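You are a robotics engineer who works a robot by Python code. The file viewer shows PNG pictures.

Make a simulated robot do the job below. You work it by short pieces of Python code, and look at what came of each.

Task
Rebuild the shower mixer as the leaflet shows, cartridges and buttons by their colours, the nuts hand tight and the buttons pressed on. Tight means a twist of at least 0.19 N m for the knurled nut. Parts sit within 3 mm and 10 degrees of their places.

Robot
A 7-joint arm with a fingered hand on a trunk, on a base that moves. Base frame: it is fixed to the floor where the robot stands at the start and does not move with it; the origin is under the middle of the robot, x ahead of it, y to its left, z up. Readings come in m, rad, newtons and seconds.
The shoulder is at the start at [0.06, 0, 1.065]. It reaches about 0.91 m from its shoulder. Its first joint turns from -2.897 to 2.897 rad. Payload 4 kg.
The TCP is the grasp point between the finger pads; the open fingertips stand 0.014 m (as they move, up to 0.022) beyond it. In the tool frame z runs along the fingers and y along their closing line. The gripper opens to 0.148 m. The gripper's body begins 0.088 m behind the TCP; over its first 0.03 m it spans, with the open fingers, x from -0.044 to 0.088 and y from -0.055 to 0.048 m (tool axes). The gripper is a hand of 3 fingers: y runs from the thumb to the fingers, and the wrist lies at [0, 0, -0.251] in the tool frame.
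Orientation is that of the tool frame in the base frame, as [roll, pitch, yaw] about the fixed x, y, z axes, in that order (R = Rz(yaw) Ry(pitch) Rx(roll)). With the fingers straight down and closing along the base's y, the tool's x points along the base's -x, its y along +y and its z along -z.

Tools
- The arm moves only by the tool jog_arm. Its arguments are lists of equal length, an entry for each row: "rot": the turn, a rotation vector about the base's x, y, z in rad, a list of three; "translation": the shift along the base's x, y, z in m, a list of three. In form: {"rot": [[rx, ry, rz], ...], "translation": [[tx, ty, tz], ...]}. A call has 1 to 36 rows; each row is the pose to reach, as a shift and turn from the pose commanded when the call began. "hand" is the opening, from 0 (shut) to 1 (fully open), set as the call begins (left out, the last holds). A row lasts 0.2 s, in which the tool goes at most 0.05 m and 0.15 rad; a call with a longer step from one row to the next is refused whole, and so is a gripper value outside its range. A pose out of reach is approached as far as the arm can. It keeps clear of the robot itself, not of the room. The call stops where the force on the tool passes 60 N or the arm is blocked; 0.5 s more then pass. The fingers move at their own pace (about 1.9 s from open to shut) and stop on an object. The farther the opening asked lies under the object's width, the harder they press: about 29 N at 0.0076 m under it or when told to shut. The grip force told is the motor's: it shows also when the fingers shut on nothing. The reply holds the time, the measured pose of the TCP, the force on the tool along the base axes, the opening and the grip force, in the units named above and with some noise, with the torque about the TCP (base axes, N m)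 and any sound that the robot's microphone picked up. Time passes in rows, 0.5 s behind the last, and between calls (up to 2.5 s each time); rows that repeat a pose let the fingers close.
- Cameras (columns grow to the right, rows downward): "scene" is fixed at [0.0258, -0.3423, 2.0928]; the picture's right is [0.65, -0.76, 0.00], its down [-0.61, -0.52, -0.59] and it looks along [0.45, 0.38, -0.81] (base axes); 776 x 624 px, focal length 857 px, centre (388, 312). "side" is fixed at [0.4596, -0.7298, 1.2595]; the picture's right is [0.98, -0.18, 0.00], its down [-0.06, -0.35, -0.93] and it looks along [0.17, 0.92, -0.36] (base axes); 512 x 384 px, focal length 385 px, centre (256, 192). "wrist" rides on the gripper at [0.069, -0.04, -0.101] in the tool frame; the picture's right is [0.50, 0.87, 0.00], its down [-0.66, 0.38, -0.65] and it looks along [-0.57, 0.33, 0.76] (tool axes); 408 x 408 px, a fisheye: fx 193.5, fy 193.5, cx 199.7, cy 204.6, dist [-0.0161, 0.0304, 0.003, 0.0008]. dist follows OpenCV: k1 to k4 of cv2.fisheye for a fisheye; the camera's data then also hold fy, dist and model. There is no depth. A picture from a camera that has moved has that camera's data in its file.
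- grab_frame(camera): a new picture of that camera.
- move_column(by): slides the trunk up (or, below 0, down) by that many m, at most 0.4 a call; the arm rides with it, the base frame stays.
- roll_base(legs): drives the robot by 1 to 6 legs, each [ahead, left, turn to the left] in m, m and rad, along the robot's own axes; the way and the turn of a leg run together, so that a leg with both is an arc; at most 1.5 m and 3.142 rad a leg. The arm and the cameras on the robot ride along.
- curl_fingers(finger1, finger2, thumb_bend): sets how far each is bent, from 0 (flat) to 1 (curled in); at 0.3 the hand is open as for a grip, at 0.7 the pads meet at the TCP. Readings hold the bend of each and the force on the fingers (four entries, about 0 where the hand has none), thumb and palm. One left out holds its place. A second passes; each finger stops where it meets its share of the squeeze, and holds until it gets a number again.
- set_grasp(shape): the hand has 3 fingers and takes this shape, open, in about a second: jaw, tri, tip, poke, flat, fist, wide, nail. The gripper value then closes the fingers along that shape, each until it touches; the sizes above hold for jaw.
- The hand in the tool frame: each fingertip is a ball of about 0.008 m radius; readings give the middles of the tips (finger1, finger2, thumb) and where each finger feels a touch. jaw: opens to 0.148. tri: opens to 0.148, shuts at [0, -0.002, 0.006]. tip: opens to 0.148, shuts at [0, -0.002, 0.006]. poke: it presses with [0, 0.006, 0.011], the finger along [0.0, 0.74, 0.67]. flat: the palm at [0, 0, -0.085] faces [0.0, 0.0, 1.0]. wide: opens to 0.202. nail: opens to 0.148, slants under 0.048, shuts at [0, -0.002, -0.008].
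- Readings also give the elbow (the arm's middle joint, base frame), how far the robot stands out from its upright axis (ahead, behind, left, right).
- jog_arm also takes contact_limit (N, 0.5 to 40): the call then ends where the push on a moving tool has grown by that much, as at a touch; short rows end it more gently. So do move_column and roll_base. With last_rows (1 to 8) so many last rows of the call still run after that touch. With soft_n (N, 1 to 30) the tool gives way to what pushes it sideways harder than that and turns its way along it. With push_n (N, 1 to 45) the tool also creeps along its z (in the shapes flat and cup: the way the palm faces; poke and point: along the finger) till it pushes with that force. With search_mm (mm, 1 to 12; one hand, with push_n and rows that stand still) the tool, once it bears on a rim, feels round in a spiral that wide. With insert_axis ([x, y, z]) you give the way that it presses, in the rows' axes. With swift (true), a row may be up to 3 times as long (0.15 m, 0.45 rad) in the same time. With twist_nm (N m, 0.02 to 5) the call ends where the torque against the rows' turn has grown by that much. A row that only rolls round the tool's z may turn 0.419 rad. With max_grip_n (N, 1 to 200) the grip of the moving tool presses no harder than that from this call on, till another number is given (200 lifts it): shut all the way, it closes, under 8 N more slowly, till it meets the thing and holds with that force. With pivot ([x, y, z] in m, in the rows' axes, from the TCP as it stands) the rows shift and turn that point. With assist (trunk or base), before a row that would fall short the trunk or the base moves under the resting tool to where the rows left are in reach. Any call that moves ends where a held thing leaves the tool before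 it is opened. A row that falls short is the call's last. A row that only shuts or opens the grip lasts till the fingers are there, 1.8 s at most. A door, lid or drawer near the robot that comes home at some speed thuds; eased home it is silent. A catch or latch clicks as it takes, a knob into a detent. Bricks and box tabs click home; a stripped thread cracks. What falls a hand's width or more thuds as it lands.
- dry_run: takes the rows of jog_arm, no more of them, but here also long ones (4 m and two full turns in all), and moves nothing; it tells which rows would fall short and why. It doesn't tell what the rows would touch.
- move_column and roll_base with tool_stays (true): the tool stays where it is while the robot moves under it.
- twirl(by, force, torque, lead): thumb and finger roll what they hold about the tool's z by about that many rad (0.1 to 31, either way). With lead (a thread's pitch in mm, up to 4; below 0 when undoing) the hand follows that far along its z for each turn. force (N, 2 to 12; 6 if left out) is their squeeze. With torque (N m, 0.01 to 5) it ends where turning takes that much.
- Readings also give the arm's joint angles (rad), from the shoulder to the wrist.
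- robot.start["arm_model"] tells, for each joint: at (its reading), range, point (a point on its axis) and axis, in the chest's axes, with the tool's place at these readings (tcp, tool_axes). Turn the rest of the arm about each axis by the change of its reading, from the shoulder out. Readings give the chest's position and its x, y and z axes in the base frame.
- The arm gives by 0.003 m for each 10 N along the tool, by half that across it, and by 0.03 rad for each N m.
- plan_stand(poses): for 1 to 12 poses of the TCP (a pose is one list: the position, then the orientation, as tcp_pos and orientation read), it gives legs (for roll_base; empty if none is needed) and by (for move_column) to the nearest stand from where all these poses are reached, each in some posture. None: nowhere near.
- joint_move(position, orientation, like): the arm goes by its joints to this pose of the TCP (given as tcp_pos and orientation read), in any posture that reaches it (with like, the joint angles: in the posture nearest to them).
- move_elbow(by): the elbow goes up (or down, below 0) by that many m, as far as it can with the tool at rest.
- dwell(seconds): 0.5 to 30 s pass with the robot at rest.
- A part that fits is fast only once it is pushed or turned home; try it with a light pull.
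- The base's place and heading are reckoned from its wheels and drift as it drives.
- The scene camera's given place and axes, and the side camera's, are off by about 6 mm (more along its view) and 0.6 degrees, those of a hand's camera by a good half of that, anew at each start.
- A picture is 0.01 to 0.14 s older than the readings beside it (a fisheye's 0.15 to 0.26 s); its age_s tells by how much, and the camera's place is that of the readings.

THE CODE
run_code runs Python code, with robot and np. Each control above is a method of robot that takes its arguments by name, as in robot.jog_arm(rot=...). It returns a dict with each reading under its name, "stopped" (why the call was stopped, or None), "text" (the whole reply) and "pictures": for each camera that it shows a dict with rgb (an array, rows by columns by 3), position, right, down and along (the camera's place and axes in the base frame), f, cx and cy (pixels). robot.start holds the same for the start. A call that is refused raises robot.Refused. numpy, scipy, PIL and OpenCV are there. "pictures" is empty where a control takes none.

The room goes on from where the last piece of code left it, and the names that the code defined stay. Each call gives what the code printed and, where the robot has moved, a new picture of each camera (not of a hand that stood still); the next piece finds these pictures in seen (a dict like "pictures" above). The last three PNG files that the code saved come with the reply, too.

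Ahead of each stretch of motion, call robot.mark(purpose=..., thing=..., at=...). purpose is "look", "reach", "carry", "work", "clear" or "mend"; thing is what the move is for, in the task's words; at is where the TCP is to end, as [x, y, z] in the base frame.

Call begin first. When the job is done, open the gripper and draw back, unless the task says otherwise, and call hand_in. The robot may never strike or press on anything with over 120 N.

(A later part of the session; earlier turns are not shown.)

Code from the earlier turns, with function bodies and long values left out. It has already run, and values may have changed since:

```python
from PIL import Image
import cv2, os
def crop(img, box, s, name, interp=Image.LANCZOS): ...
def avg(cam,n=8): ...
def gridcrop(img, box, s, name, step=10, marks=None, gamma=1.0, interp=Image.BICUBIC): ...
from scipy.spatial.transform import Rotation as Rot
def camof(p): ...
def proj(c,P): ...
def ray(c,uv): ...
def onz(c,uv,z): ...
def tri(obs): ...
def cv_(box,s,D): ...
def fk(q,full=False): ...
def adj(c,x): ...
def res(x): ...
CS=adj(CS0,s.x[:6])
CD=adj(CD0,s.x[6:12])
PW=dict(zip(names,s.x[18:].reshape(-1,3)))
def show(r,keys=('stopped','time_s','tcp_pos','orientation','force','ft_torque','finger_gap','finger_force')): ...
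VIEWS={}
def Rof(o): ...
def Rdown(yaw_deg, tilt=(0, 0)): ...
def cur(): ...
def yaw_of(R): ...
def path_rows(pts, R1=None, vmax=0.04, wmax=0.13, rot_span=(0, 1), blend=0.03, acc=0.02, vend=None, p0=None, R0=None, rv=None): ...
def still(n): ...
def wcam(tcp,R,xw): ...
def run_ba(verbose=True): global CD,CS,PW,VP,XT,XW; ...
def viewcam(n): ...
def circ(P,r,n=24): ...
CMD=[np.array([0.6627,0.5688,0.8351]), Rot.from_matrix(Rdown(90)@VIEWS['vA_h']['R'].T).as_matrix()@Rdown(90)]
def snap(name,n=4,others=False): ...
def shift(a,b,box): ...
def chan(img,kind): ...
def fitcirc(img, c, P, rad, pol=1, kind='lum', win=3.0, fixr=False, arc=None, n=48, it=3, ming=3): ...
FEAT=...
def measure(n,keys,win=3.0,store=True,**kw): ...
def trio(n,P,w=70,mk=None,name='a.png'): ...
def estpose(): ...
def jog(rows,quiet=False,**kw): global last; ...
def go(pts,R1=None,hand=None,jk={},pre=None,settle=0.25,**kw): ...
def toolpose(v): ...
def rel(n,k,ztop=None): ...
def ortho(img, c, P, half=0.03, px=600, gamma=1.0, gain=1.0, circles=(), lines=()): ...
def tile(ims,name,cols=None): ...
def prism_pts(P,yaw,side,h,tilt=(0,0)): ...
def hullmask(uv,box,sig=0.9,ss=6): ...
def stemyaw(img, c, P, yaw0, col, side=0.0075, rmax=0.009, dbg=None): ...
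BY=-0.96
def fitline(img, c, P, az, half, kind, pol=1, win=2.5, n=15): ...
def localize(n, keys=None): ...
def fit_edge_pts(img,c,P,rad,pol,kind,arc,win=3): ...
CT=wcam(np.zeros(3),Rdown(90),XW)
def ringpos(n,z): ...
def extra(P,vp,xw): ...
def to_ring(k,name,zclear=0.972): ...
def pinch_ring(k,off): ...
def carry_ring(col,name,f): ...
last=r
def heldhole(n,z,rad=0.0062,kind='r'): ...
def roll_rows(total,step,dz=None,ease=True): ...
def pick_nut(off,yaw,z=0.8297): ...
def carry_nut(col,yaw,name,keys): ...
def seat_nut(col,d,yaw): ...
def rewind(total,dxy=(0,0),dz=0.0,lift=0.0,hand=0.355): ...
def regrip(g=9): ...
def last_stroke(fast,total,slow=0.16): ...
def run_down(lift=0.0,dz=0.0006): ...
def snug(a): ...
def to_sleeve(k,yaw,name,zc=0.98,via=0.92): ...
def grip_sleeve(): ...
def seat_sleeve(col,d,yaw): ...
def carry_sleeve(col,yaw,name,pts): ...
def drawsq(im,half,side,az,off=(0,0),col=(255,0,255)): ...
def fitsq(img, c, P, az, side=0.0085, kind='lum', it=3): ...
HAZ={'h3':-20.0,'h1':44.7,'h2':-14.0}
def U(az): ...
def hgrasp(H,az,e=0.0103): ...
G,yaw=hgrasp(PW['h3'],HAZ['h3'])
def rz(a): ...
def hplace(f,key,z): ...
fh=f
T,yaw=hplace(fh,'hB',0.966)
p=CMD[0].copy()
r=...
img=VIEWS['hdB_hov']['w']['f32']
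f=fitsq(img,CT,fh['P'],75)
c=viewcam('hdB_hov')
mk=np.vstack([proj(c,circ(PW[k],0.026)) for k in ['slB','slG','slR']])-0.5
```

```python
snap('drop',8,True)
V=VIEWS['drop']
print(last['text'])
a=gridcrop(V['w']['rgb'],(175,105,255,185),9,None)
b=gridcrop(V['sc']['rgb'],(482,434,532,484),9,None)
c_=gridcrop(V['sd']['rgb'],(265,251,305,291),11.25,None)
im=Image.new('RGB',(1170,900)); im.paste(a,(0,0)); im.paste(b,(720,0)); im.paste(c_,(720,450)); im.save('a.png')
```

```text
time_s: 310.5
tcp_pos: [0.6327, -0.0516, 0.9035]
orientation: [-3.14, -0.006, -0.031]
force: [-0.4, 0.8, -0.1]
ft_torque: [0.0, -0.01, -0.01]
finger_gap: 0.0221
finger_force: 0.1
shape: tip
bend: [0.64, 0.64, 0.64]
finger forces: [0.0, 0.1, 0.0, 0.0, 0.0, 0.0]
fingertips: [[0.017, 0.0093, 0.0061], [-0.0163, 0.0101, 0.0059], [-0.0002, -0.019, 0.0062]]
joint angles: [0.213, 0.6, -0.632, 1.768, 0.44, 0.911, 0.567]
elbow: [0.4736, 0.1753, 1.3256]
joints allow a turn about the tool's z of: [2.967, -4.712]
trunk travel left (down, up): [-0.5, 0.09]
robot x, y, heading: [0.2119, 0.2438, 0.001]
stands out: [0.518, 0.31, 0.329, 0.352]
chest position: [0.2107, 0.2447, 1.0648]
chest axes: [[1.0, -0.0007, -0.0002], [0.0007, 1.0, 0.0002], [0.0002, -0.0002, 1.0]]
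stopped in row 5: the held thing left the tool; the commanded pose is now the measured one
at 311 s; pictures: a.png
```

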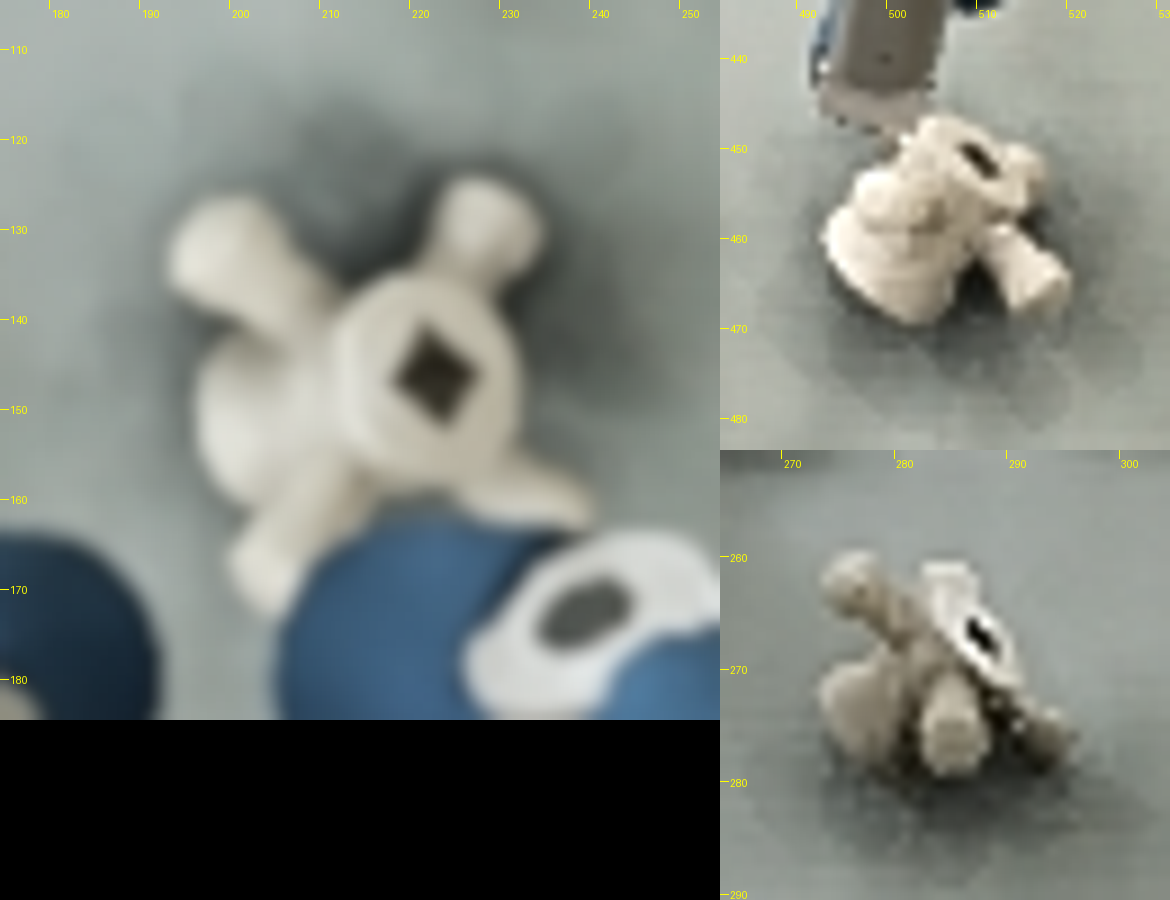

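```python
CMD[0]=np.array(last['tcp_pos'])+[0.0003,0.0002,-0.0004]; CMD[1]=cur()[1]
def hgrasp(H,az,h=0.0125,z=0.8315):
    yaw=az+15+0.4
    return np.r_[(H-h*U(az+45))[:2]+[0.0004,0.0004],z],yaw
G,yaw=hgrasp(PW['h2'],HAZ['h2']); print(G,yaw)
rows=path_rows([np.r_[G[:2],0.89],G],Rdown(yaw),p0=CMD[0],R0=CMD[1])
d=robot.dry_run(**rows); print(d['text'])
```

```text
[ 0.8067 -0.114   0.8315] 1.4
every row is in reach
fingertips at the last pose, as now bent (base frame): [[0.816, -0.12, 0.827], [0.796, -0.121, 0.827], [0.806, -0.104, 0.827]]
at 311 s; pictures: scene, wrist, side
```

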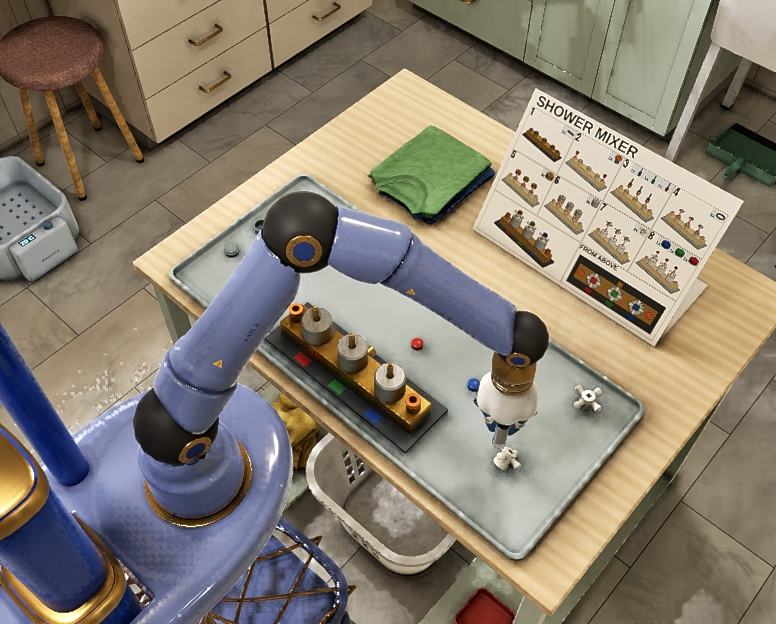

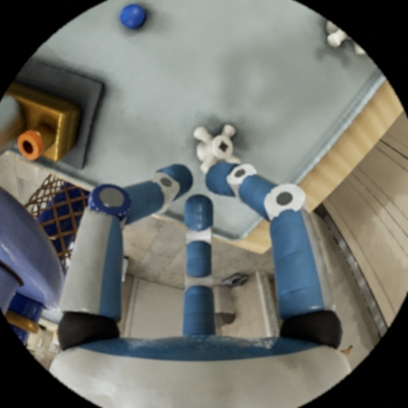

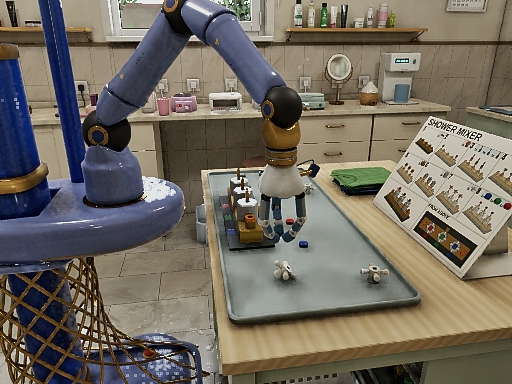

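```python
robot.mark(purpose='reach',thing='cross handle',at=G.tolist())
r=go([np.r_[G[:2]+[-0.01,0.003],0.892],np.r_[G[:2],0.860]],Rdown(yaw),hand=0.257,vend=0.012,rot_span=(0,0.8))
snap('h2_h',6,True)
V=VIEWS['h2_h']; img=V['w']['f32']; c=viewcam('h2_h')
zt=0.836-(V['tcp'][2]-0.0012)
f=fitsq(img,c,PW['h2'],HAZ['h2']); print('world',f)
f=fitsq(img,CT,np.r_[rz(90-yaw_of(V['R']))[:2,:2]@(f['P']-toolpose(V)[0])[:2],zt],75); print('in hand',f, 'along',f['P']@U(120),'lat',f['P']@U(210))
tile([ortho(img,c,PW['h2'],0.05,600,circles=(0.011,)),gridcrop(V['w']['rgb'],(130,90,270,230),600/140,None)],'a.png')
```

```text
8 rows: ok | t 313.1 pos [0.806, -0.1153, 0.8602] ori [3.139, -0.002, 0.024] F [0.3, 0.3, 0.1] M [0.01, 0.0, 0.02] gap 0.0369 grip 0.1 | meas-cmd mm [-0.7 -1.3  0.2] [-3. -2. -0.] {}
world {'P': array([ 0.8184, -0.1072,  0.836 ]), 'az': np.float64(-15.29027640907384), 'side': np.float64(0.008223961781389427), 'rms': np.float64(0.059769871450653926)}
in hand {'P': array([-0.007 ,  0.0123, -0.023 ]), 'az': np.float64(73.44439462088765), 'side': np.float64(0.008199963403793047), 'rms': np.float64(0.05810285863328745)} along 0.014197159443658819 lat -8.979801236927258e-05
at 313 s; pictures: scene, wrist, side, a.png
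```

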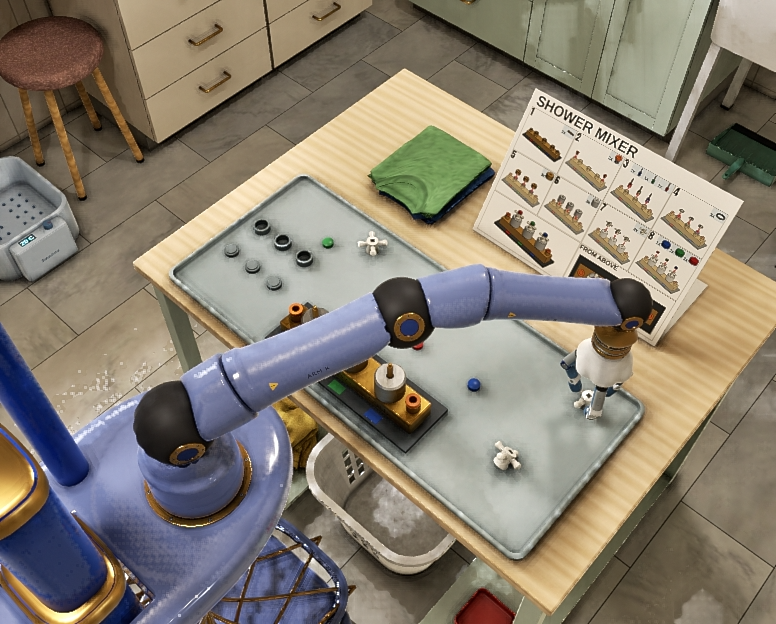

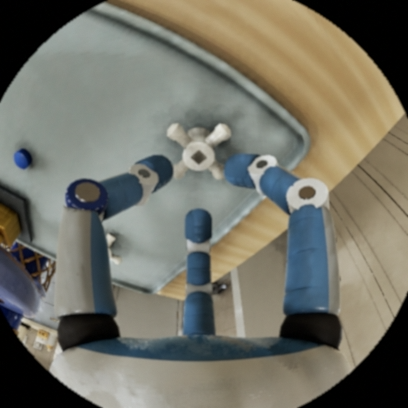

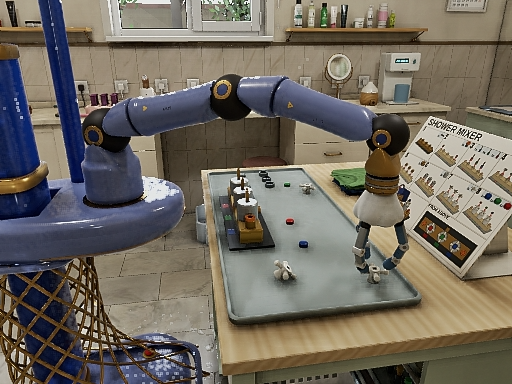

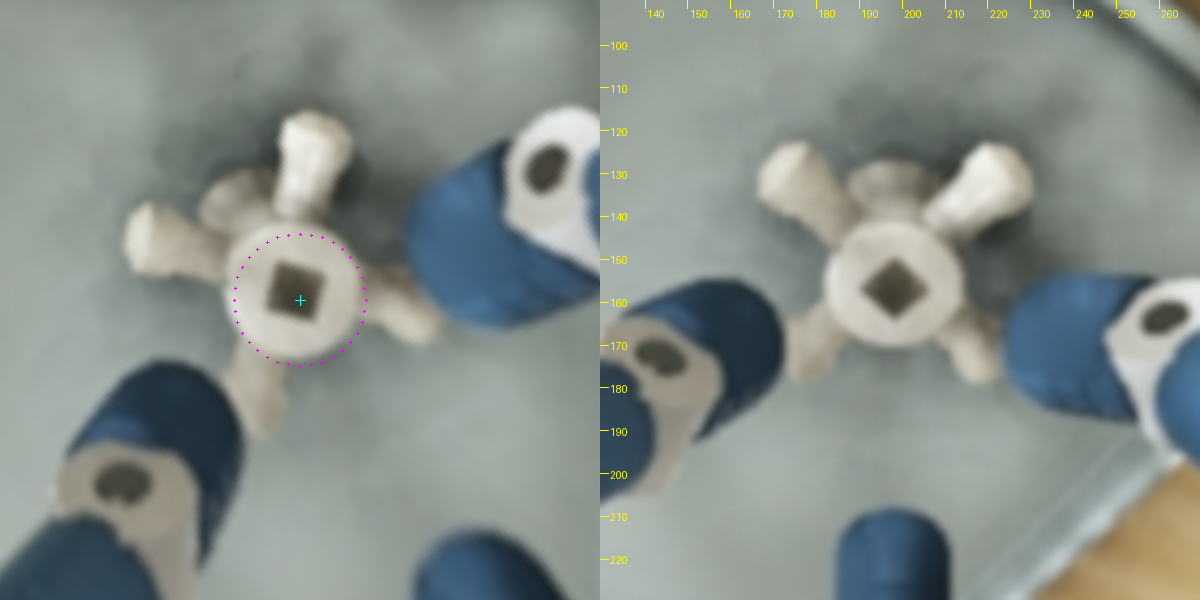

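```python
yaw=yaw+(f['az']-75)
G=np.r_[(CMD[0]+(f['P']@U(120)-0.0125)*U(yaw+30)+(f['P']@U(210))*U(yaw+120))[:2],0.8315]
r=go([np.r_[G[:2],0.852],G],Rdown(yaw),jk=dict(contact_limit=3),vmax=0.005,settle=0,rot_span=(0,0.35),blend=0.004)
snap('h2_d',6,True)
V=VIEWS['h2_d']; img=V['w']['f32']
zt=0.836-(V['tcp'][2]-0.0012)
f=fitsq(img,CT,np.r_[0.0125*U(120)[:2],zt],75); print('in hand',f, 'along',f['P']@U(120),'lat',f['P']@U(210))
tile([ortho(img,CT,f['P']-[0,0,0.006],0.05,600,circles=(0.0285,)),gridcrop(V['w']['rgb'],(130,100,270,240),600/140,None)],'a.png')
```

```text
6 rows: ok | t 314.7 pos [0.8089, -0.1138, 0.8328] ori [3.14, -0.003, -0.002] F [-0.4, 0.1, 0.9] M [-0.02, 0.01, 0.01] gap 0.0369 grip 0.0 | meas-cmd mm [ 0.7 -0.5  1.3] [-2. -3.  1.] {}
in hand {'P': array([-0.0065,  0.0095,  0.0044]), 'az': np.float64(76.41318500556964), 'side': np.float64(0.008188368939634264), 'rms': np.float64(0.04218966036935312)} along 0.01148568786062586 lat 0.0008519385810412524
at 315 s; pictures: scene, wrist, side, a.png
```

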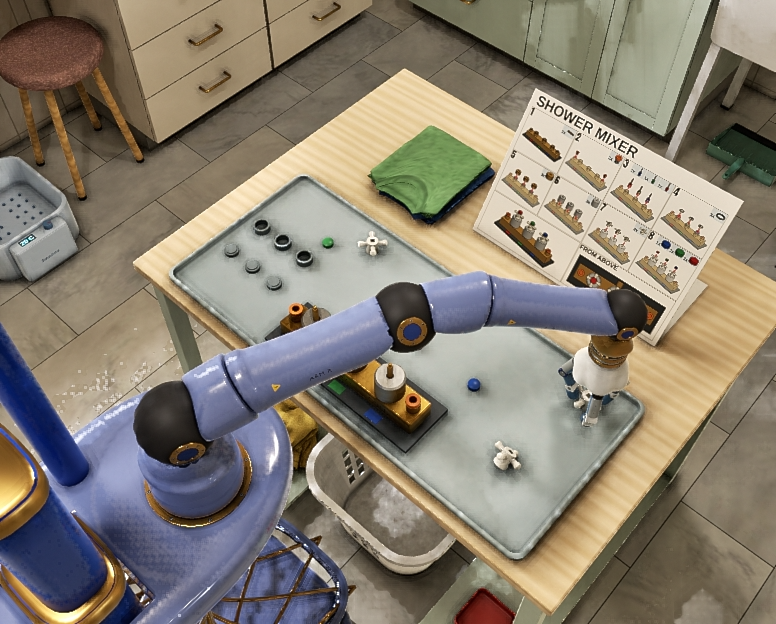

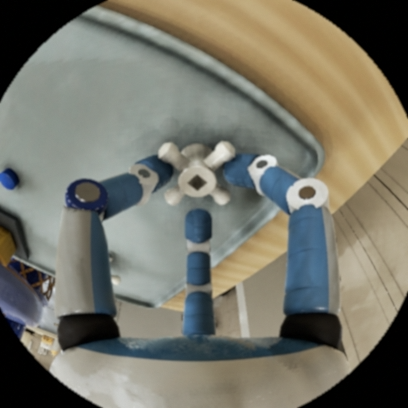

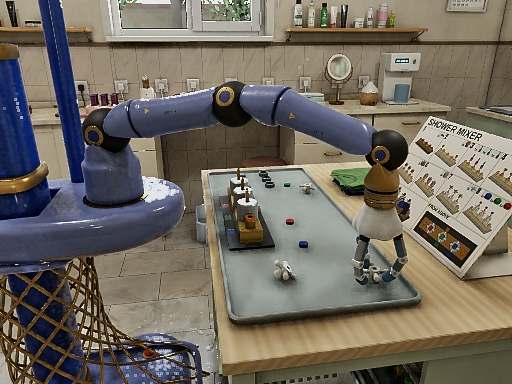

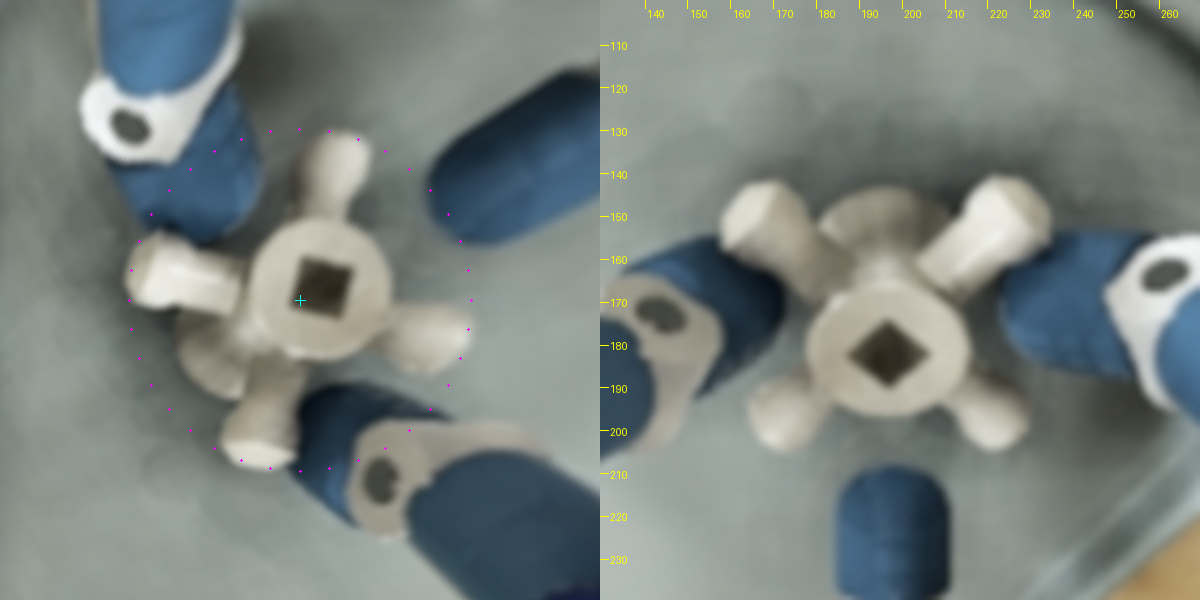

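```python
robot.mark(purpose='reach',thing='cross handle',at=CMD[0].tolist())
r=jog(still(3),hand=0,max_grip_n=10)
print(r['bend'],r['finger forces'],r['fingertips'],r.get('touch'))
snap('h2_g',6,True)
img=VIEWS['h2_g']['w']['f32']
f=fitsq(img,CT,np.r_[0.0115*U(120)[:2],zt],75); print('in hand',f, 'along',f['P']@U(120),'lat',f['P']@U(210))
tile([ortho(img,CT,f['P']-[0,0,0.006],0.05,600,circles=(0.0285,)),gridcrop(VIEWS['h2_g']['w']['rgb'],(130,100,270,240),600/140,None)],'a.png')
```

```text
3 rows: ok | t 316.0 pos [0.8088, -0.1138, 0.8331] ori [3.14, -0.003, -0.002] F [0.0, -1.1, 0.6] M [0.01, -0.01, 0.02] gap 0.0239 grip 1.6 | meas-cmd mm [ 0.6 -0.5  1.6] [-2. -3.  1.] {'mean force': [-0.04, 0.01, 0.05], 'touch': [[0.016, 0.0072, 0.0057], [-0.0032, 0.0035, 0.0057], [0.0005, -0.0158, 0.0064]]}
[0.61, 0.68, 0.62] [0.7, 0.6, 0.0, 0.1, 0.6, 0.1] [[0.0207, 0.0122, 0.0074], [-0.0088, 0.0048, 0.0064], [0.0002, -0.0229, 0.0066]] [[0.016, 0.0072, 0.0057], [-0.0032, 0.0035, 0.0057], [0.0005, -0.0158, 0.0064]]
in hand {'P': array([-0.0042,  0.0086,  0.0044]), 'az': np.float64(77.71285062451403), 'side': np.float64(0.008398237065158607), 'rms': np.float64(0.04199454030393159)} along 0.009523493119532192 lat -0.0006835573841178291
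at 316 s; pictures: scene, wrist, side, a.png
```

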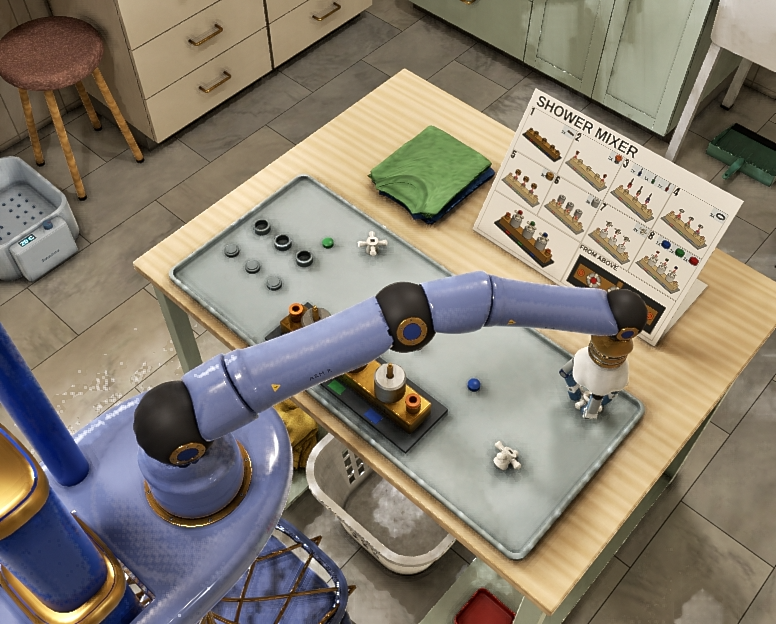

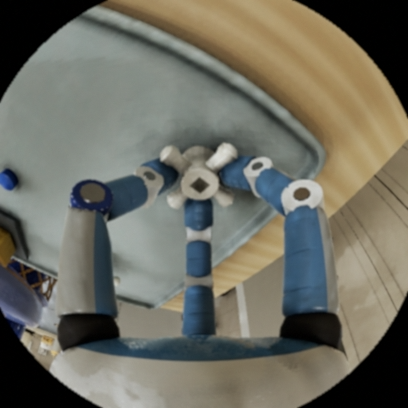

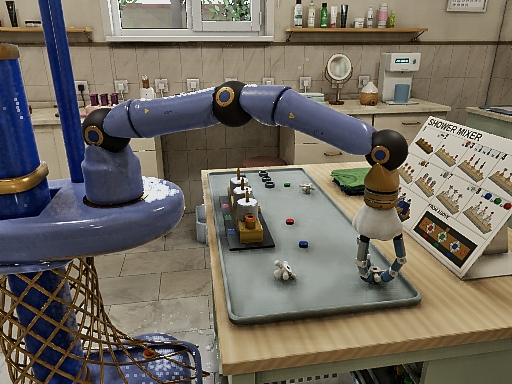

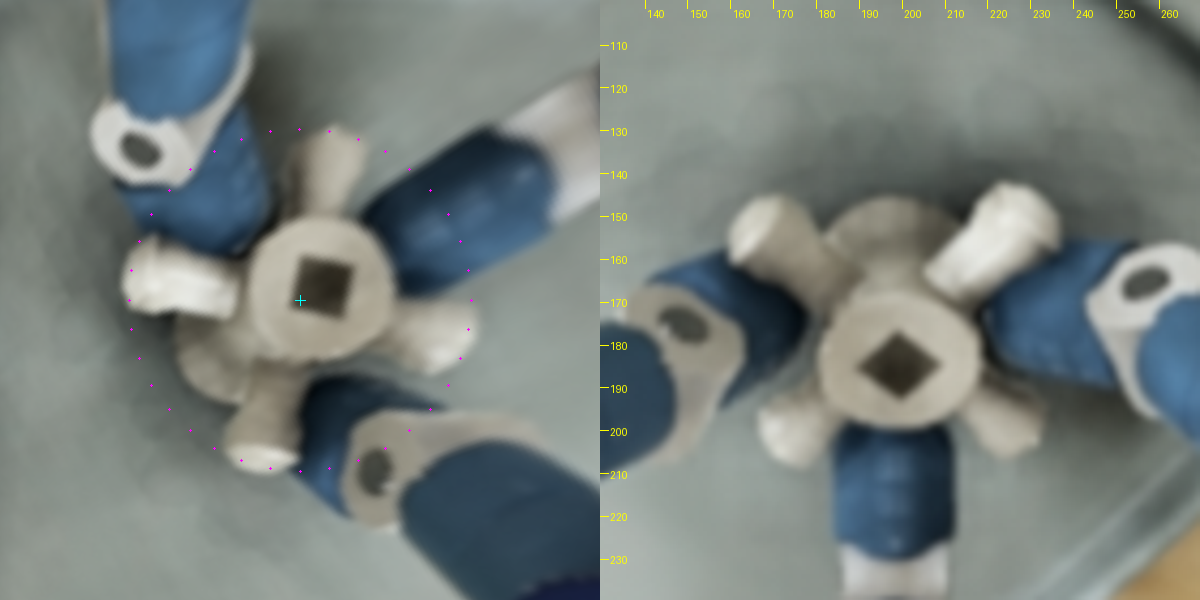

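```python
robot.mark(purpose='carry',thing='cross handle',at=[0.587,0.138,0.922])
r=jog(dict(translation=[[0,0,0],[0,0,0],[0,0,0.003],[0,0,0.007],[0,0,0.010]],rot=[[0,0,0]]*5))
print(r['bend'],r['finger forces'],r['fingertips'],r.get('touch'))
snap('h2_l',6,True)
img=VIEWS['h2_l']['w']['f32']
f=fitsq(img,CT,np.r_[0.0095*U(120)[:2],zt],75); print('in hand',f, 'along',f['P']@U(120),'lat',f['P']@U(210))
tile([ortho(img,CT,f['P']-[0,0,0.006],0.05,600,circles=(0.0285,)),gridcrop(VIEWS['h2_l']['w']['rgb'],(130,100,270,240),600/140,None)],'a.png')
```

```text
5 rows: ok | t 317.5 pos [0.8072, -0.1143, 0.8424] ori [3.14, -0.003, -0.002] F [-1.0, -1.1, 0.0] M [0.01, 0.0, 0.02] gap 0.0217 grip 9.8 | meas-cmd mm [-1.  -1.   0.9] [-2. -3.  1.] {'touch': [[0.0162, 0.0077, 0.0049], [-0.0016, 0.0021, 0.0051], [0.0013, -0.0162, 0.0061]]}
[0.63, 0.7, 0.62] [9.0, 5.8, 0.1, 0.0, 8.8, 0.0] [[0.0187, 0.0105, 0.0066], [-0.0061, 0.004, 0.005], [0.0005, -0.0204, 0.0064]] [[0.0162, 0.0077, 0.0049], [-0.0016, 0.0021, 0.0051], [0.0013, -0.0162, 0.0061]]
in hand {'P': array([-0.0054,  0.0101,  0.0044]), 'az': np.float64(84.10882628415538), 'side': np.float64(0.008595231911400703), 'rms': np.float64(0.04829418020480195)} along 0.01149218281788996 lat -0.0003470486853700966
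at 318 s; pictures: scene, wrist, side, a.png
```

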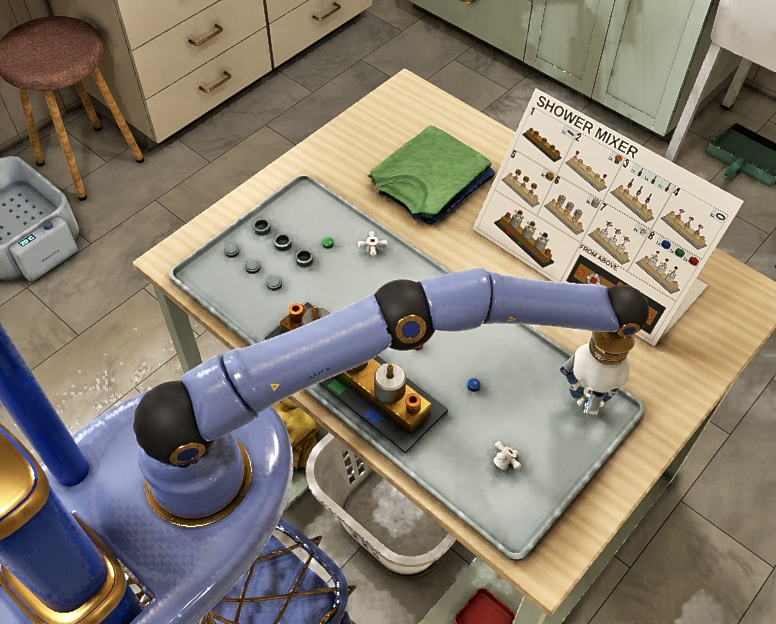

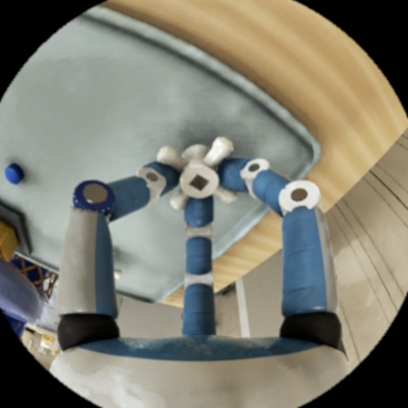

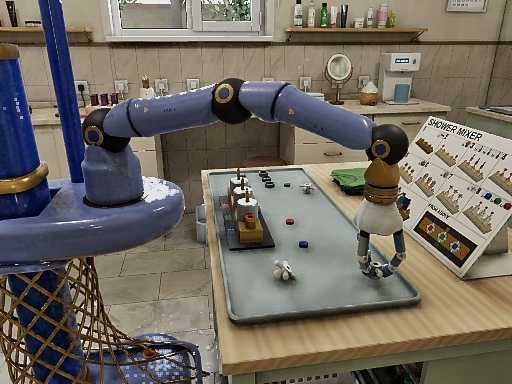

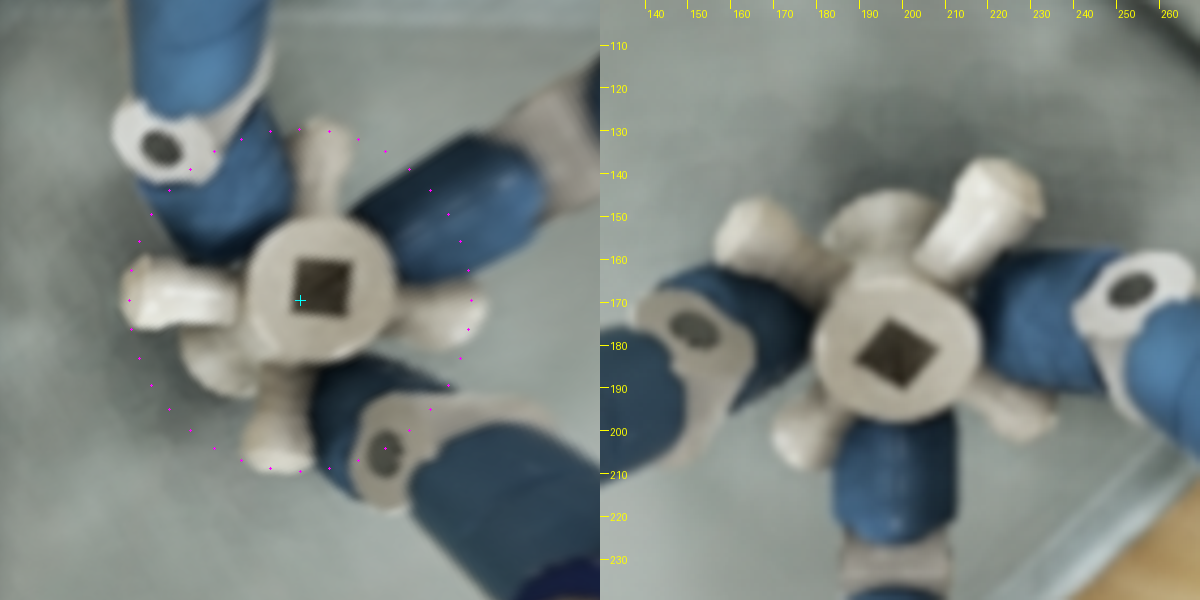

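```python
from scipy.optimize import least_squares
from scipy.ndimage import map_coordinates
# handle frame: origin top centre, z up, arms along x and y.  shape parameters in mm
HS=dict(Rt=11.4,side=8.1,Rb=13.0,H=29.0,za=6.0,r1=4.0,r2=4.4,r3=6.0,s3=25.0,r4=4.0,s4=28.2,Rw=10.8)
def armprof(S): return np.array([[11,S['r1']],[15,S['r1']],[19,S['r2']],[S['s3']-2.2,0.35*S['r2']+0.65*S['r3']],[S['s3'],S['r3']],[S['s3']+1.2,S['r3']-0.15],[S['s4'],S['r4']],[S['s4']+0.6,0.3]])/1000
def hubprof(S): return np.array([[-S['H'],S['Rb']],[-S['H']+2,S['Rb']],[-S['H']+9,S['Rw']],[-S['H']+16,S['Rw']],[-10,S['Rt']+0.2],[-1,S['Rt']+0.2],[0,S['Rt']-0.2]])/1000
PHI=np.linspace(0,2*np.pi,40,endpoint=False)
def rings(S):
    parts=[]
    hp=hubprof(S); parts.append(np.array([np.c_[r*np.cos(PHI),r*np.sin(PHI),0*PHI+z] for z,r in hp]))
    ap=armprof(S); A=np.array([np.c_[0*PHI+s,r*np.cos(PHI),r*np.sin(PHI)-S['za']/1000] for s,r in ap])
    for i in range(4): parts.append(A@rz(90*i).T)
    return parts
def hpose(x): return x[:3],Rot.from_rotvec([x[3],x[4],0]).as_matrix()@rz(np.degrees(x[5]))
def silh(c,x,S,K=8):
    t,R=hpose(x); parts=rings(S)
    UV=[proj(c,(P.reshape(-1,3)@R.T+t)).reshape(P.shape[0],-1,2) for P in parts]
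    al=np.vstack([u.reshape(-1,2) for u in UV]); o=np.floor(al.min(0))-3; sz=((al.max(0)-o+3)*K).astype(int)
    M=np.zeros((sz[1],sz[0]),np.uint8)
    for u in UV:
        for i in range(len(u)-1):
            h=cv2.convexHull((((np.vstack([u[i],u[i+1]])-o)*K-0.5)*16).astype(np.int32)); cv2.fillConvexPoly(M,h,255,shift=4)
    cs,_=cv2.findContours(M,cv2.RETR_EXTERNAL,cv2.CHAIN_APPROX_NONE); C=max(cs,key=len)[:,0,:].astype(float)
    from scipy.ndimage import gaussian_filter1d
    Cs=gaussian_filter1d(C,4,axis=0,mode='wrap'); T=np.roll(Cs,-4,0)-np.roll(Cs,4,0); T/=np.linalg.norm(T,axis=1)[:,None]+1e-9
    N=np.c_[-T[:,1],T[:,0]]
    if np.mean(np.sum(N*(Cs-Cs.mean(0)),1))<0: N=-N
    idx=np.arange(0,len(C),K); q=(Cs[idx]+0.5)/K+o; N=N[idx]
    # tie each outline point to a point of the model: (part, place on the profile, place round it)
    tags=[];pts=[]
    for pi,u in enumerate(UV):
        n=u.shape[0]; fr=np.arange(0,n-1+1e-9,1/6); i0=np.minimum(fr.astype(int),n-2); w=(fr-i0)[:,None,None]
        uu=u[i0]*(1-w)+u[i0+1]*w; u2=0.5*(uu+np.roll(uu,-1,1))
        for sh,arr in ((0,uu),(0.5,u2)):
            pts.append(arr.reshape(-1,2)); tags.append(np.c_[np.full(arr[...,0].size,pi),np.repeat(fr,len(PHI)),np.tile(np.arange(len(PHI))+sh,len(fr))])
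    pts=np.vstack(pts); tags=np.vstack(tags)
    from scipy.spatial import cKDTree
    tr=cKDTree(pts); _,J=tr.query(q,k=8); sc=np.einsum('ijk,ik->ij',pts[J]-q[:,None,:],N); j=J[np.arange(len(q)),sc.argmax(1)]
    return tags[j],N
def tagpts(tags,S):
    hp,ap=hubprof(S),armprof(S); X=np.zeros((len(tags),3)); ph=tags[:,2]*2*np.pi/len(PHI)
    m=tags[:,0]==0
    z=np.interp(tags[m,1],np.arange(len(hp)),hp[:,0]); r=np.interp(tags[m,1],np.arange(len(hp)),hp[:,1]); X[m]=np.c_[r*np.cos(ph[m]),r*np.sin(ph[m]),z]
    for i in range(4):
        m=tags[:,0]==i+1
        s=np.interp(tags[m,1],np.arange(len(ap)),ap[:,0]); r=np.interp(tags[m,1],np.arange(len(ap)),ap[:,1])
        X[m]=np.c_[s,r*np.cos(ph[m]),r*np.sin(ph[m])-S['za']/1000]@rz(90*i).T
    m=tags[:,0]==5   # square hole: side index, place along it
    a=tags[m,1]*np.pi/2; h=S['side']/2000; X[m]=np.c_[h*np.cos(a)-tags[m,2]*2*h*np.sin(a),h*np.sin(a)+tags[m,2]*2*h*np.cos(a),0*a]
    return X
def hedges(img,c,x,S,win=2.0,sq=True):
    t,R=hpose(x); tags,N=silh(c,x,S)
    if sq:
        tg=np.array([[5,i,u] for i in range(4) for u in np.linspace(-0.3,0.3,7)],float); t2=tg.copy(); t2[:,2]+=0.01
        a=proj(c,tagpts(tg,S)@R.T+t); d=proj(c,tagpts(t2,S)@R.T+t)-a; n=np.c_[-d[:,1],d[:,0]]; n/=np.linalg.norm(n,axis=1)[:,None]
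        n*=np.sign(np.sum(n*(proj(c,t)-a),1))[:,None]; tags=np.vstack([tags,tg]); N=np.vstack([N,n])
    q=proj(c,tagpts(tags,S)@R.T+t); s=np.arange(-win-2,win+2.01,0.1)
    X=q[:,None,:]+N[:,None,:]*s[None,:,None]-0.5
    I=np.stack([map_coordinates(img[...,k],[X[...,1],X[...,0]],order=3,mode='nearest') for k in range(3)],-1)
    L=I.mean(-1); Cc=I[...,0]-0.5*(I[...,1]+I[...,2])
    dl=(L[:,:-10]-L[:,10:]); dc=(Cc[:,:-10]-Cc[:,10:]); g=np.sqrt(np.where(dl>0,dl,0.6*dl)**2+(2.5*np.maximum(dc,0))**2)[:,15:-15]; ss=s[20:-20]
    j=g.argmax(1); gm=g.max(1); r_=np.arange(len(j)); ins=I[r_,j+20-18]; out=I[r_,j+20+18]
    ok=(j>0)&(j<len(ss)-1)&(gm>5)&(ins[:,2]-ins[:,0]<3)
    blue=(out[:,2]-out[:,0]>12)&(tags[:,0]!=5)
    W=np.minimum(gm/20,1)*ok*np.where(blue,0.25,1)
    return tags,N,q+N*ss[j][:,None],W
def hres(c,x,S,E):
    tags,N,e,W=E; t,R=hpose(x); return W*np.sum((proj(c,tagpts(tags,S)@R.T+t)-e)*N,1)
def hfit(views,x,S=None,free=range(6),wins=(3.5,2.5,1.8,1.5),quiet=False):
    S=S or HS; x=np.array(x,float); free=list(free); sc=np.array([1e-3]*3+[0.03]*3)[free]
    for w in wins:
        Es=[hedges(img,c,x,S,w,sq) for img,c,sq in views]
        def res(y):
            z=x.copy(); z[free]=y; return np.concatenate([hres(v[1],z,S,E) for v,E in zip(views,Es)])
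        so=least_squares(res,x[free],x_scale=sc,loss='cauchy',f_scale=0.25 if w<2 else 0.6); x[free]=so.x
    if not quiet: print('top mm',np.round(x[:3]*1000,2),'tilt deg',np.round(np.degrees(x[3:5]),1),'yaw',round(np.degrees(x[5]),1),'res',round(float(np.median(np.abs(so.fun[so.fun!=0]))),3))
    return x,Es
def hshow(img,c,x,S=None,w=50,px=500,E=None):
    S=S or HS; t,R=hpose(x); tags=hedges(img,c,x,S)[0]; q=proj(c,tagpts(tags,S)@R.T+t); m=np.round(q.mean(0)).astype(int)
    return gridcrop(np.clip(img,0,255).astype(np.uint8),(m[0]-w,m[1]-w,m[0]+w,m[1]+w),px/(2*w),None,step=0,marks=q-0.5)
# calibrate the shape on pictures of upright handles
cal=[]
for n,k,az in [('h2_h','h2',-15.3),('h2_d','h2',-14),('h3_d','h3',-19),('nC_g','h3',-20),('nC_h','h3',-20),('n2_h','h1',44.7)]:
    c=viewcam(n); img=VIEWS[n]['w']['f32']; f=fitsq(img,c,PW[k],az); cal.append([n,img,c,np.r_[f['P'],0,0,np.radians(f['az'])]])
keys=['Rt','side','Rb','H','za','r1','r2','r3','s3','r4','s4']; S=dict(HS); S0=np.array([HS[k] for k in keys]); y=np.r_[S0,np.concatenate([[v[3][0]*1000,v[3][1]*1000,0,v[3][5]] for v in cal])]
def unpack(y):
    S=dict(HS); S.update(dict(zip(keys,y[:len(keys)]))); Z=y[len(keys):].reshape(-1,4)
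    return S,[np.array([z[0]/1000,z[1]/1000,0.836+z[2]/1000,0,0,z[3]]) for z in Z],Z
for w in (3,2.5,2,1.5,1.5):
    S,xs,Z=unpack(y); Es=[hedges(v[1],v[2],x,S,w) for v,x in zip(cal,xs)]
    def res(y):
        S,xs,Z=unpack(y); return np.r_[np.concatenate([hres(v[2],x,S,E) for v,x,E in zip(cal,xs,Es)]),(y[:len(keys)]-S0)*0.3,Z[:,2]*0.5]
    so=least_squares(res,y,loss='cauchy',f_scale=0.4); y=so.x
S,xs,Z=unpack(y); print({k:round(v,2) for k,v in S.items()}); print(np.round(Z,2)); HS=S
tile([hshow(v[1],v[2],x) for v,x in zip(cal,xs)],'a.png',3)
for v,x in zip(cal,xs): print(v[0],end=' '); hfit([(v[1],v[2],True)],x)
```

```text
{'Rt': np.float64(11.1), 'side': np.float64(8.07), 'Rb': np.float64(12.98), 'H': np.float64(27.92), 'za': np.float64(8.09), 'r1': np.float64(4.49), 'r2': np.float64(4.69), 'r3': np.float64(6.12), 's3': np.float64(24.29), 'r4': np.float64(3.26), 's4': np.float64(28.07), 'Rw': 10.8}
[[ 818.54 -107.07    0.36   -0.25]
 [ 817.85 -107.13    0.27   -0.25]
 [ 627.17  -73.12   -0.23   -0.35]
 [ 625.39  -74.33   -0.01   -0.35]
 [ 625.4   -74.82    1.57   -0.35]
 [ 833.21  396.55    1.39    0.78]]
h2_h top mm [ 818.52 -107.08  836.36] tilt deg [ 0.  -0.1] yaw -14.1 res 0.123
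h2_d top mm [ 817.86 -107.14  836.31] tilt deg [ 0.2 -0.1] yaw -14.4 res 0.113
h3_d top mm [627.2  -73.16 835.81] tilt deg [0.4 0. ] yaw -20.1 res 0.128
nC_g top mm [625.43 -74.39 835.95] tilt deg [0.5 0.1] yaw -19.7 res 0.193
nC_h top mm [625.41 -74.9  837.64] tilt deg [0.3 0.3] yaw -20.0 res 0.124
n2_h top mm [833.17 396.52 837.39] tilt deg [ 0.2 -0.3] yaw 44.7 res 0.128
at 318 s; pictures: a.png
```

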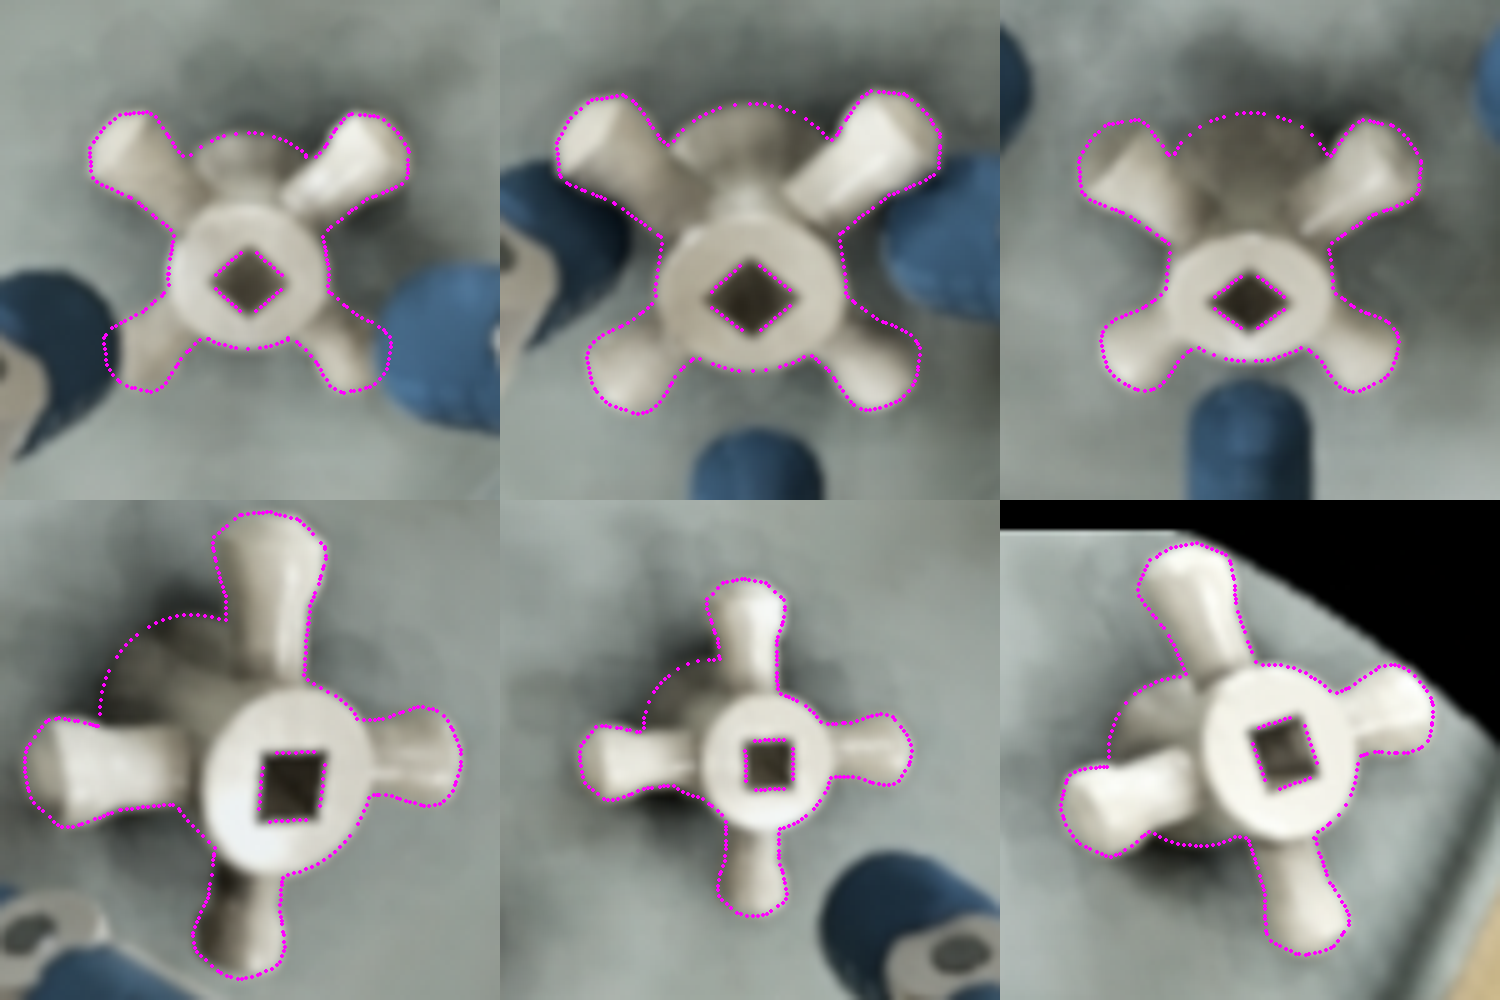

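```python
def inhand(n,x0,show=None):
    img=VIEWS[n]['w']['f32']; print(n,end=' '); x,E=hfit([(img,CT,True)],x0,wins=(4,3.5,2.5,1.8,1.5,1.5))
    t,R=hpose(x); b=t+R@[0,0,-HS['H']/1000]; print('   foot mm',np.round(b*1000,2),'axis along/lat deg',np.round(np.degrees([R[:,2]@U(120),R[:,2]@U(210)]),1))
    return x,hshow(img,CT,x)
x0,i0=inhand('h2_d',np.r_[-0.0065,0.0095,0.0044,0,0,np.radians(76)])
x1,i1=inhand('h2_g',np.r_[-0.0042,0.0086,0.0044,0,0,np.radians(77.7)])
x2,i2=inhand('h2_l',np.r_[-0.0054,0.0101,0.0044,0,0,np.radians(84)])
tile([i0,i1,i2],'a.png')
snap('tmp',1,True)
sc=avg('scene',8); sd=avg('side',8)
Vd=VIEWS['drop']; cw=viewcam('drop')
views=[(Vd['w']['f32'],cw,True),(sc['f32'],CS,False),(sd['f32'],CD,False)]
P=tri([cw,CS],[np.array([223.4,146.6]),np.array([510.2,451.4])]) if False else None
```

```text
h2_d top mm [-6.57  9.61  4.58] tilt deg [-0.1  0.3] yaw 75.8 res 0.113
   foot mm [ -6.72   9.57 -23.34] axis along/lat deg [-0.1 -0.3]
h2_g top mm [-4.7   9.65  6.03] tilt deg [-0.9  0.9] yaw 77.4 res 0.123
   foot mm [ -5.12   9.23 -21.89] axis along/lat deg [ 0.3 -1.2]
h2_l top mm [-6.18 11.4   6.56] tilt deg [-2.7 -1.3] yaw 85.0 res 0.139
   foot mm [ -5.56  10.07 -21.32] axis along/lat deg [ 3.  -0.3]
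at 318 s; pictures: a.png
```

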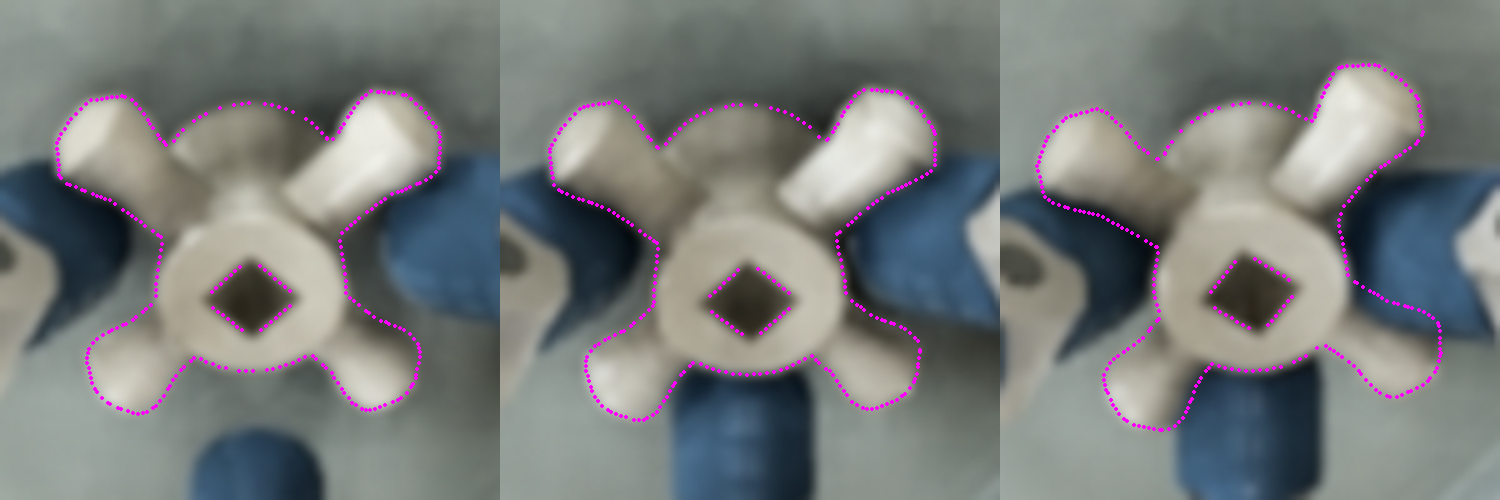

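```python
def hmount(x,key,zfoot,k=0,off=(0.0004,0.0005)):
    t,R=hpose(x); b=t+R@[0,0,-HS['H']/1000]
    M=rz(BY+90*k)@R.T
    return np.r_[PW[key][:2]+off,zfoot]-M@b, M@Rdown(90)
T,RT=hmount(x2,'hB',0.939); print(T,yaw_of(RT),RT[:,2])
p=CMD[0].copy()
robot.mark(purpose='carry',thing='cross handle',at=[T[0],T[1],0.919])
r=go([p+[-0.01,0.01,0.06],T+[0.025,-0.028,0.022],T+[0,0,0.014],T],RT,rot_span=(0.1,0.8),vend=0.008,vmax=0.036,acc=0.014)
print(r['bend'],r['finger forces'],r.get('touch'))
snap('hdB_hov',6,True)
x3,i3=inhand('hdB_hov',x2)
c=viewcam('hdB_hov')
mk=np.vstack([proj(c,circ(PW[k],0.026)) for k in ['slB','slG','slR']])-0.5
tile([i3,gridcrop(VIEWS['hdB_hov']['w']['rgb'],(20,20,280,260),3,None,marks=mk)],'a.png')
```

```text
[0.5858 0.1393 0.9597] 4.058093858838236 [ 0.0459  0.0255 -0.9986]
15 rows: ok | t 321.0 pos [0.5856, 0.1386, 0.961] ori [-3.118, -0.051, 0.073] F [-0.3, -0.5, -0.6] M [0.01, -0.02, 0.0] gap 0.0219 grip 7.0 | meas-cmd mm [-0.2 -0.7  1.3] [ 2. -3.  2.] {'touch': [[0.0168, 0.0072, 0.0049], [-0.0028, 0.0007, 0.0046], [0.0008, -0.017, 0.0048]]}
[0.63, 0.7, 0.62] [8.6, 3.5, 0.1, 0.1, 8.4, 0.0] [[0.0168, 0.0072, 0.0049], [-0.0028, 0.0007, 0.0046], [0.0008, -0.017, 0.0048]]
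hdB_hov top mm [-7.06 11.83  7.6 ] tilt deg [-1.4 -1.6] yaw 86.2 res 0.129
   foot mm [ -6.26  11.14 -20.31] axis along/lat deg [2.  0.7]
at 321 s; pictures: scene, wrist, side, a.png
```

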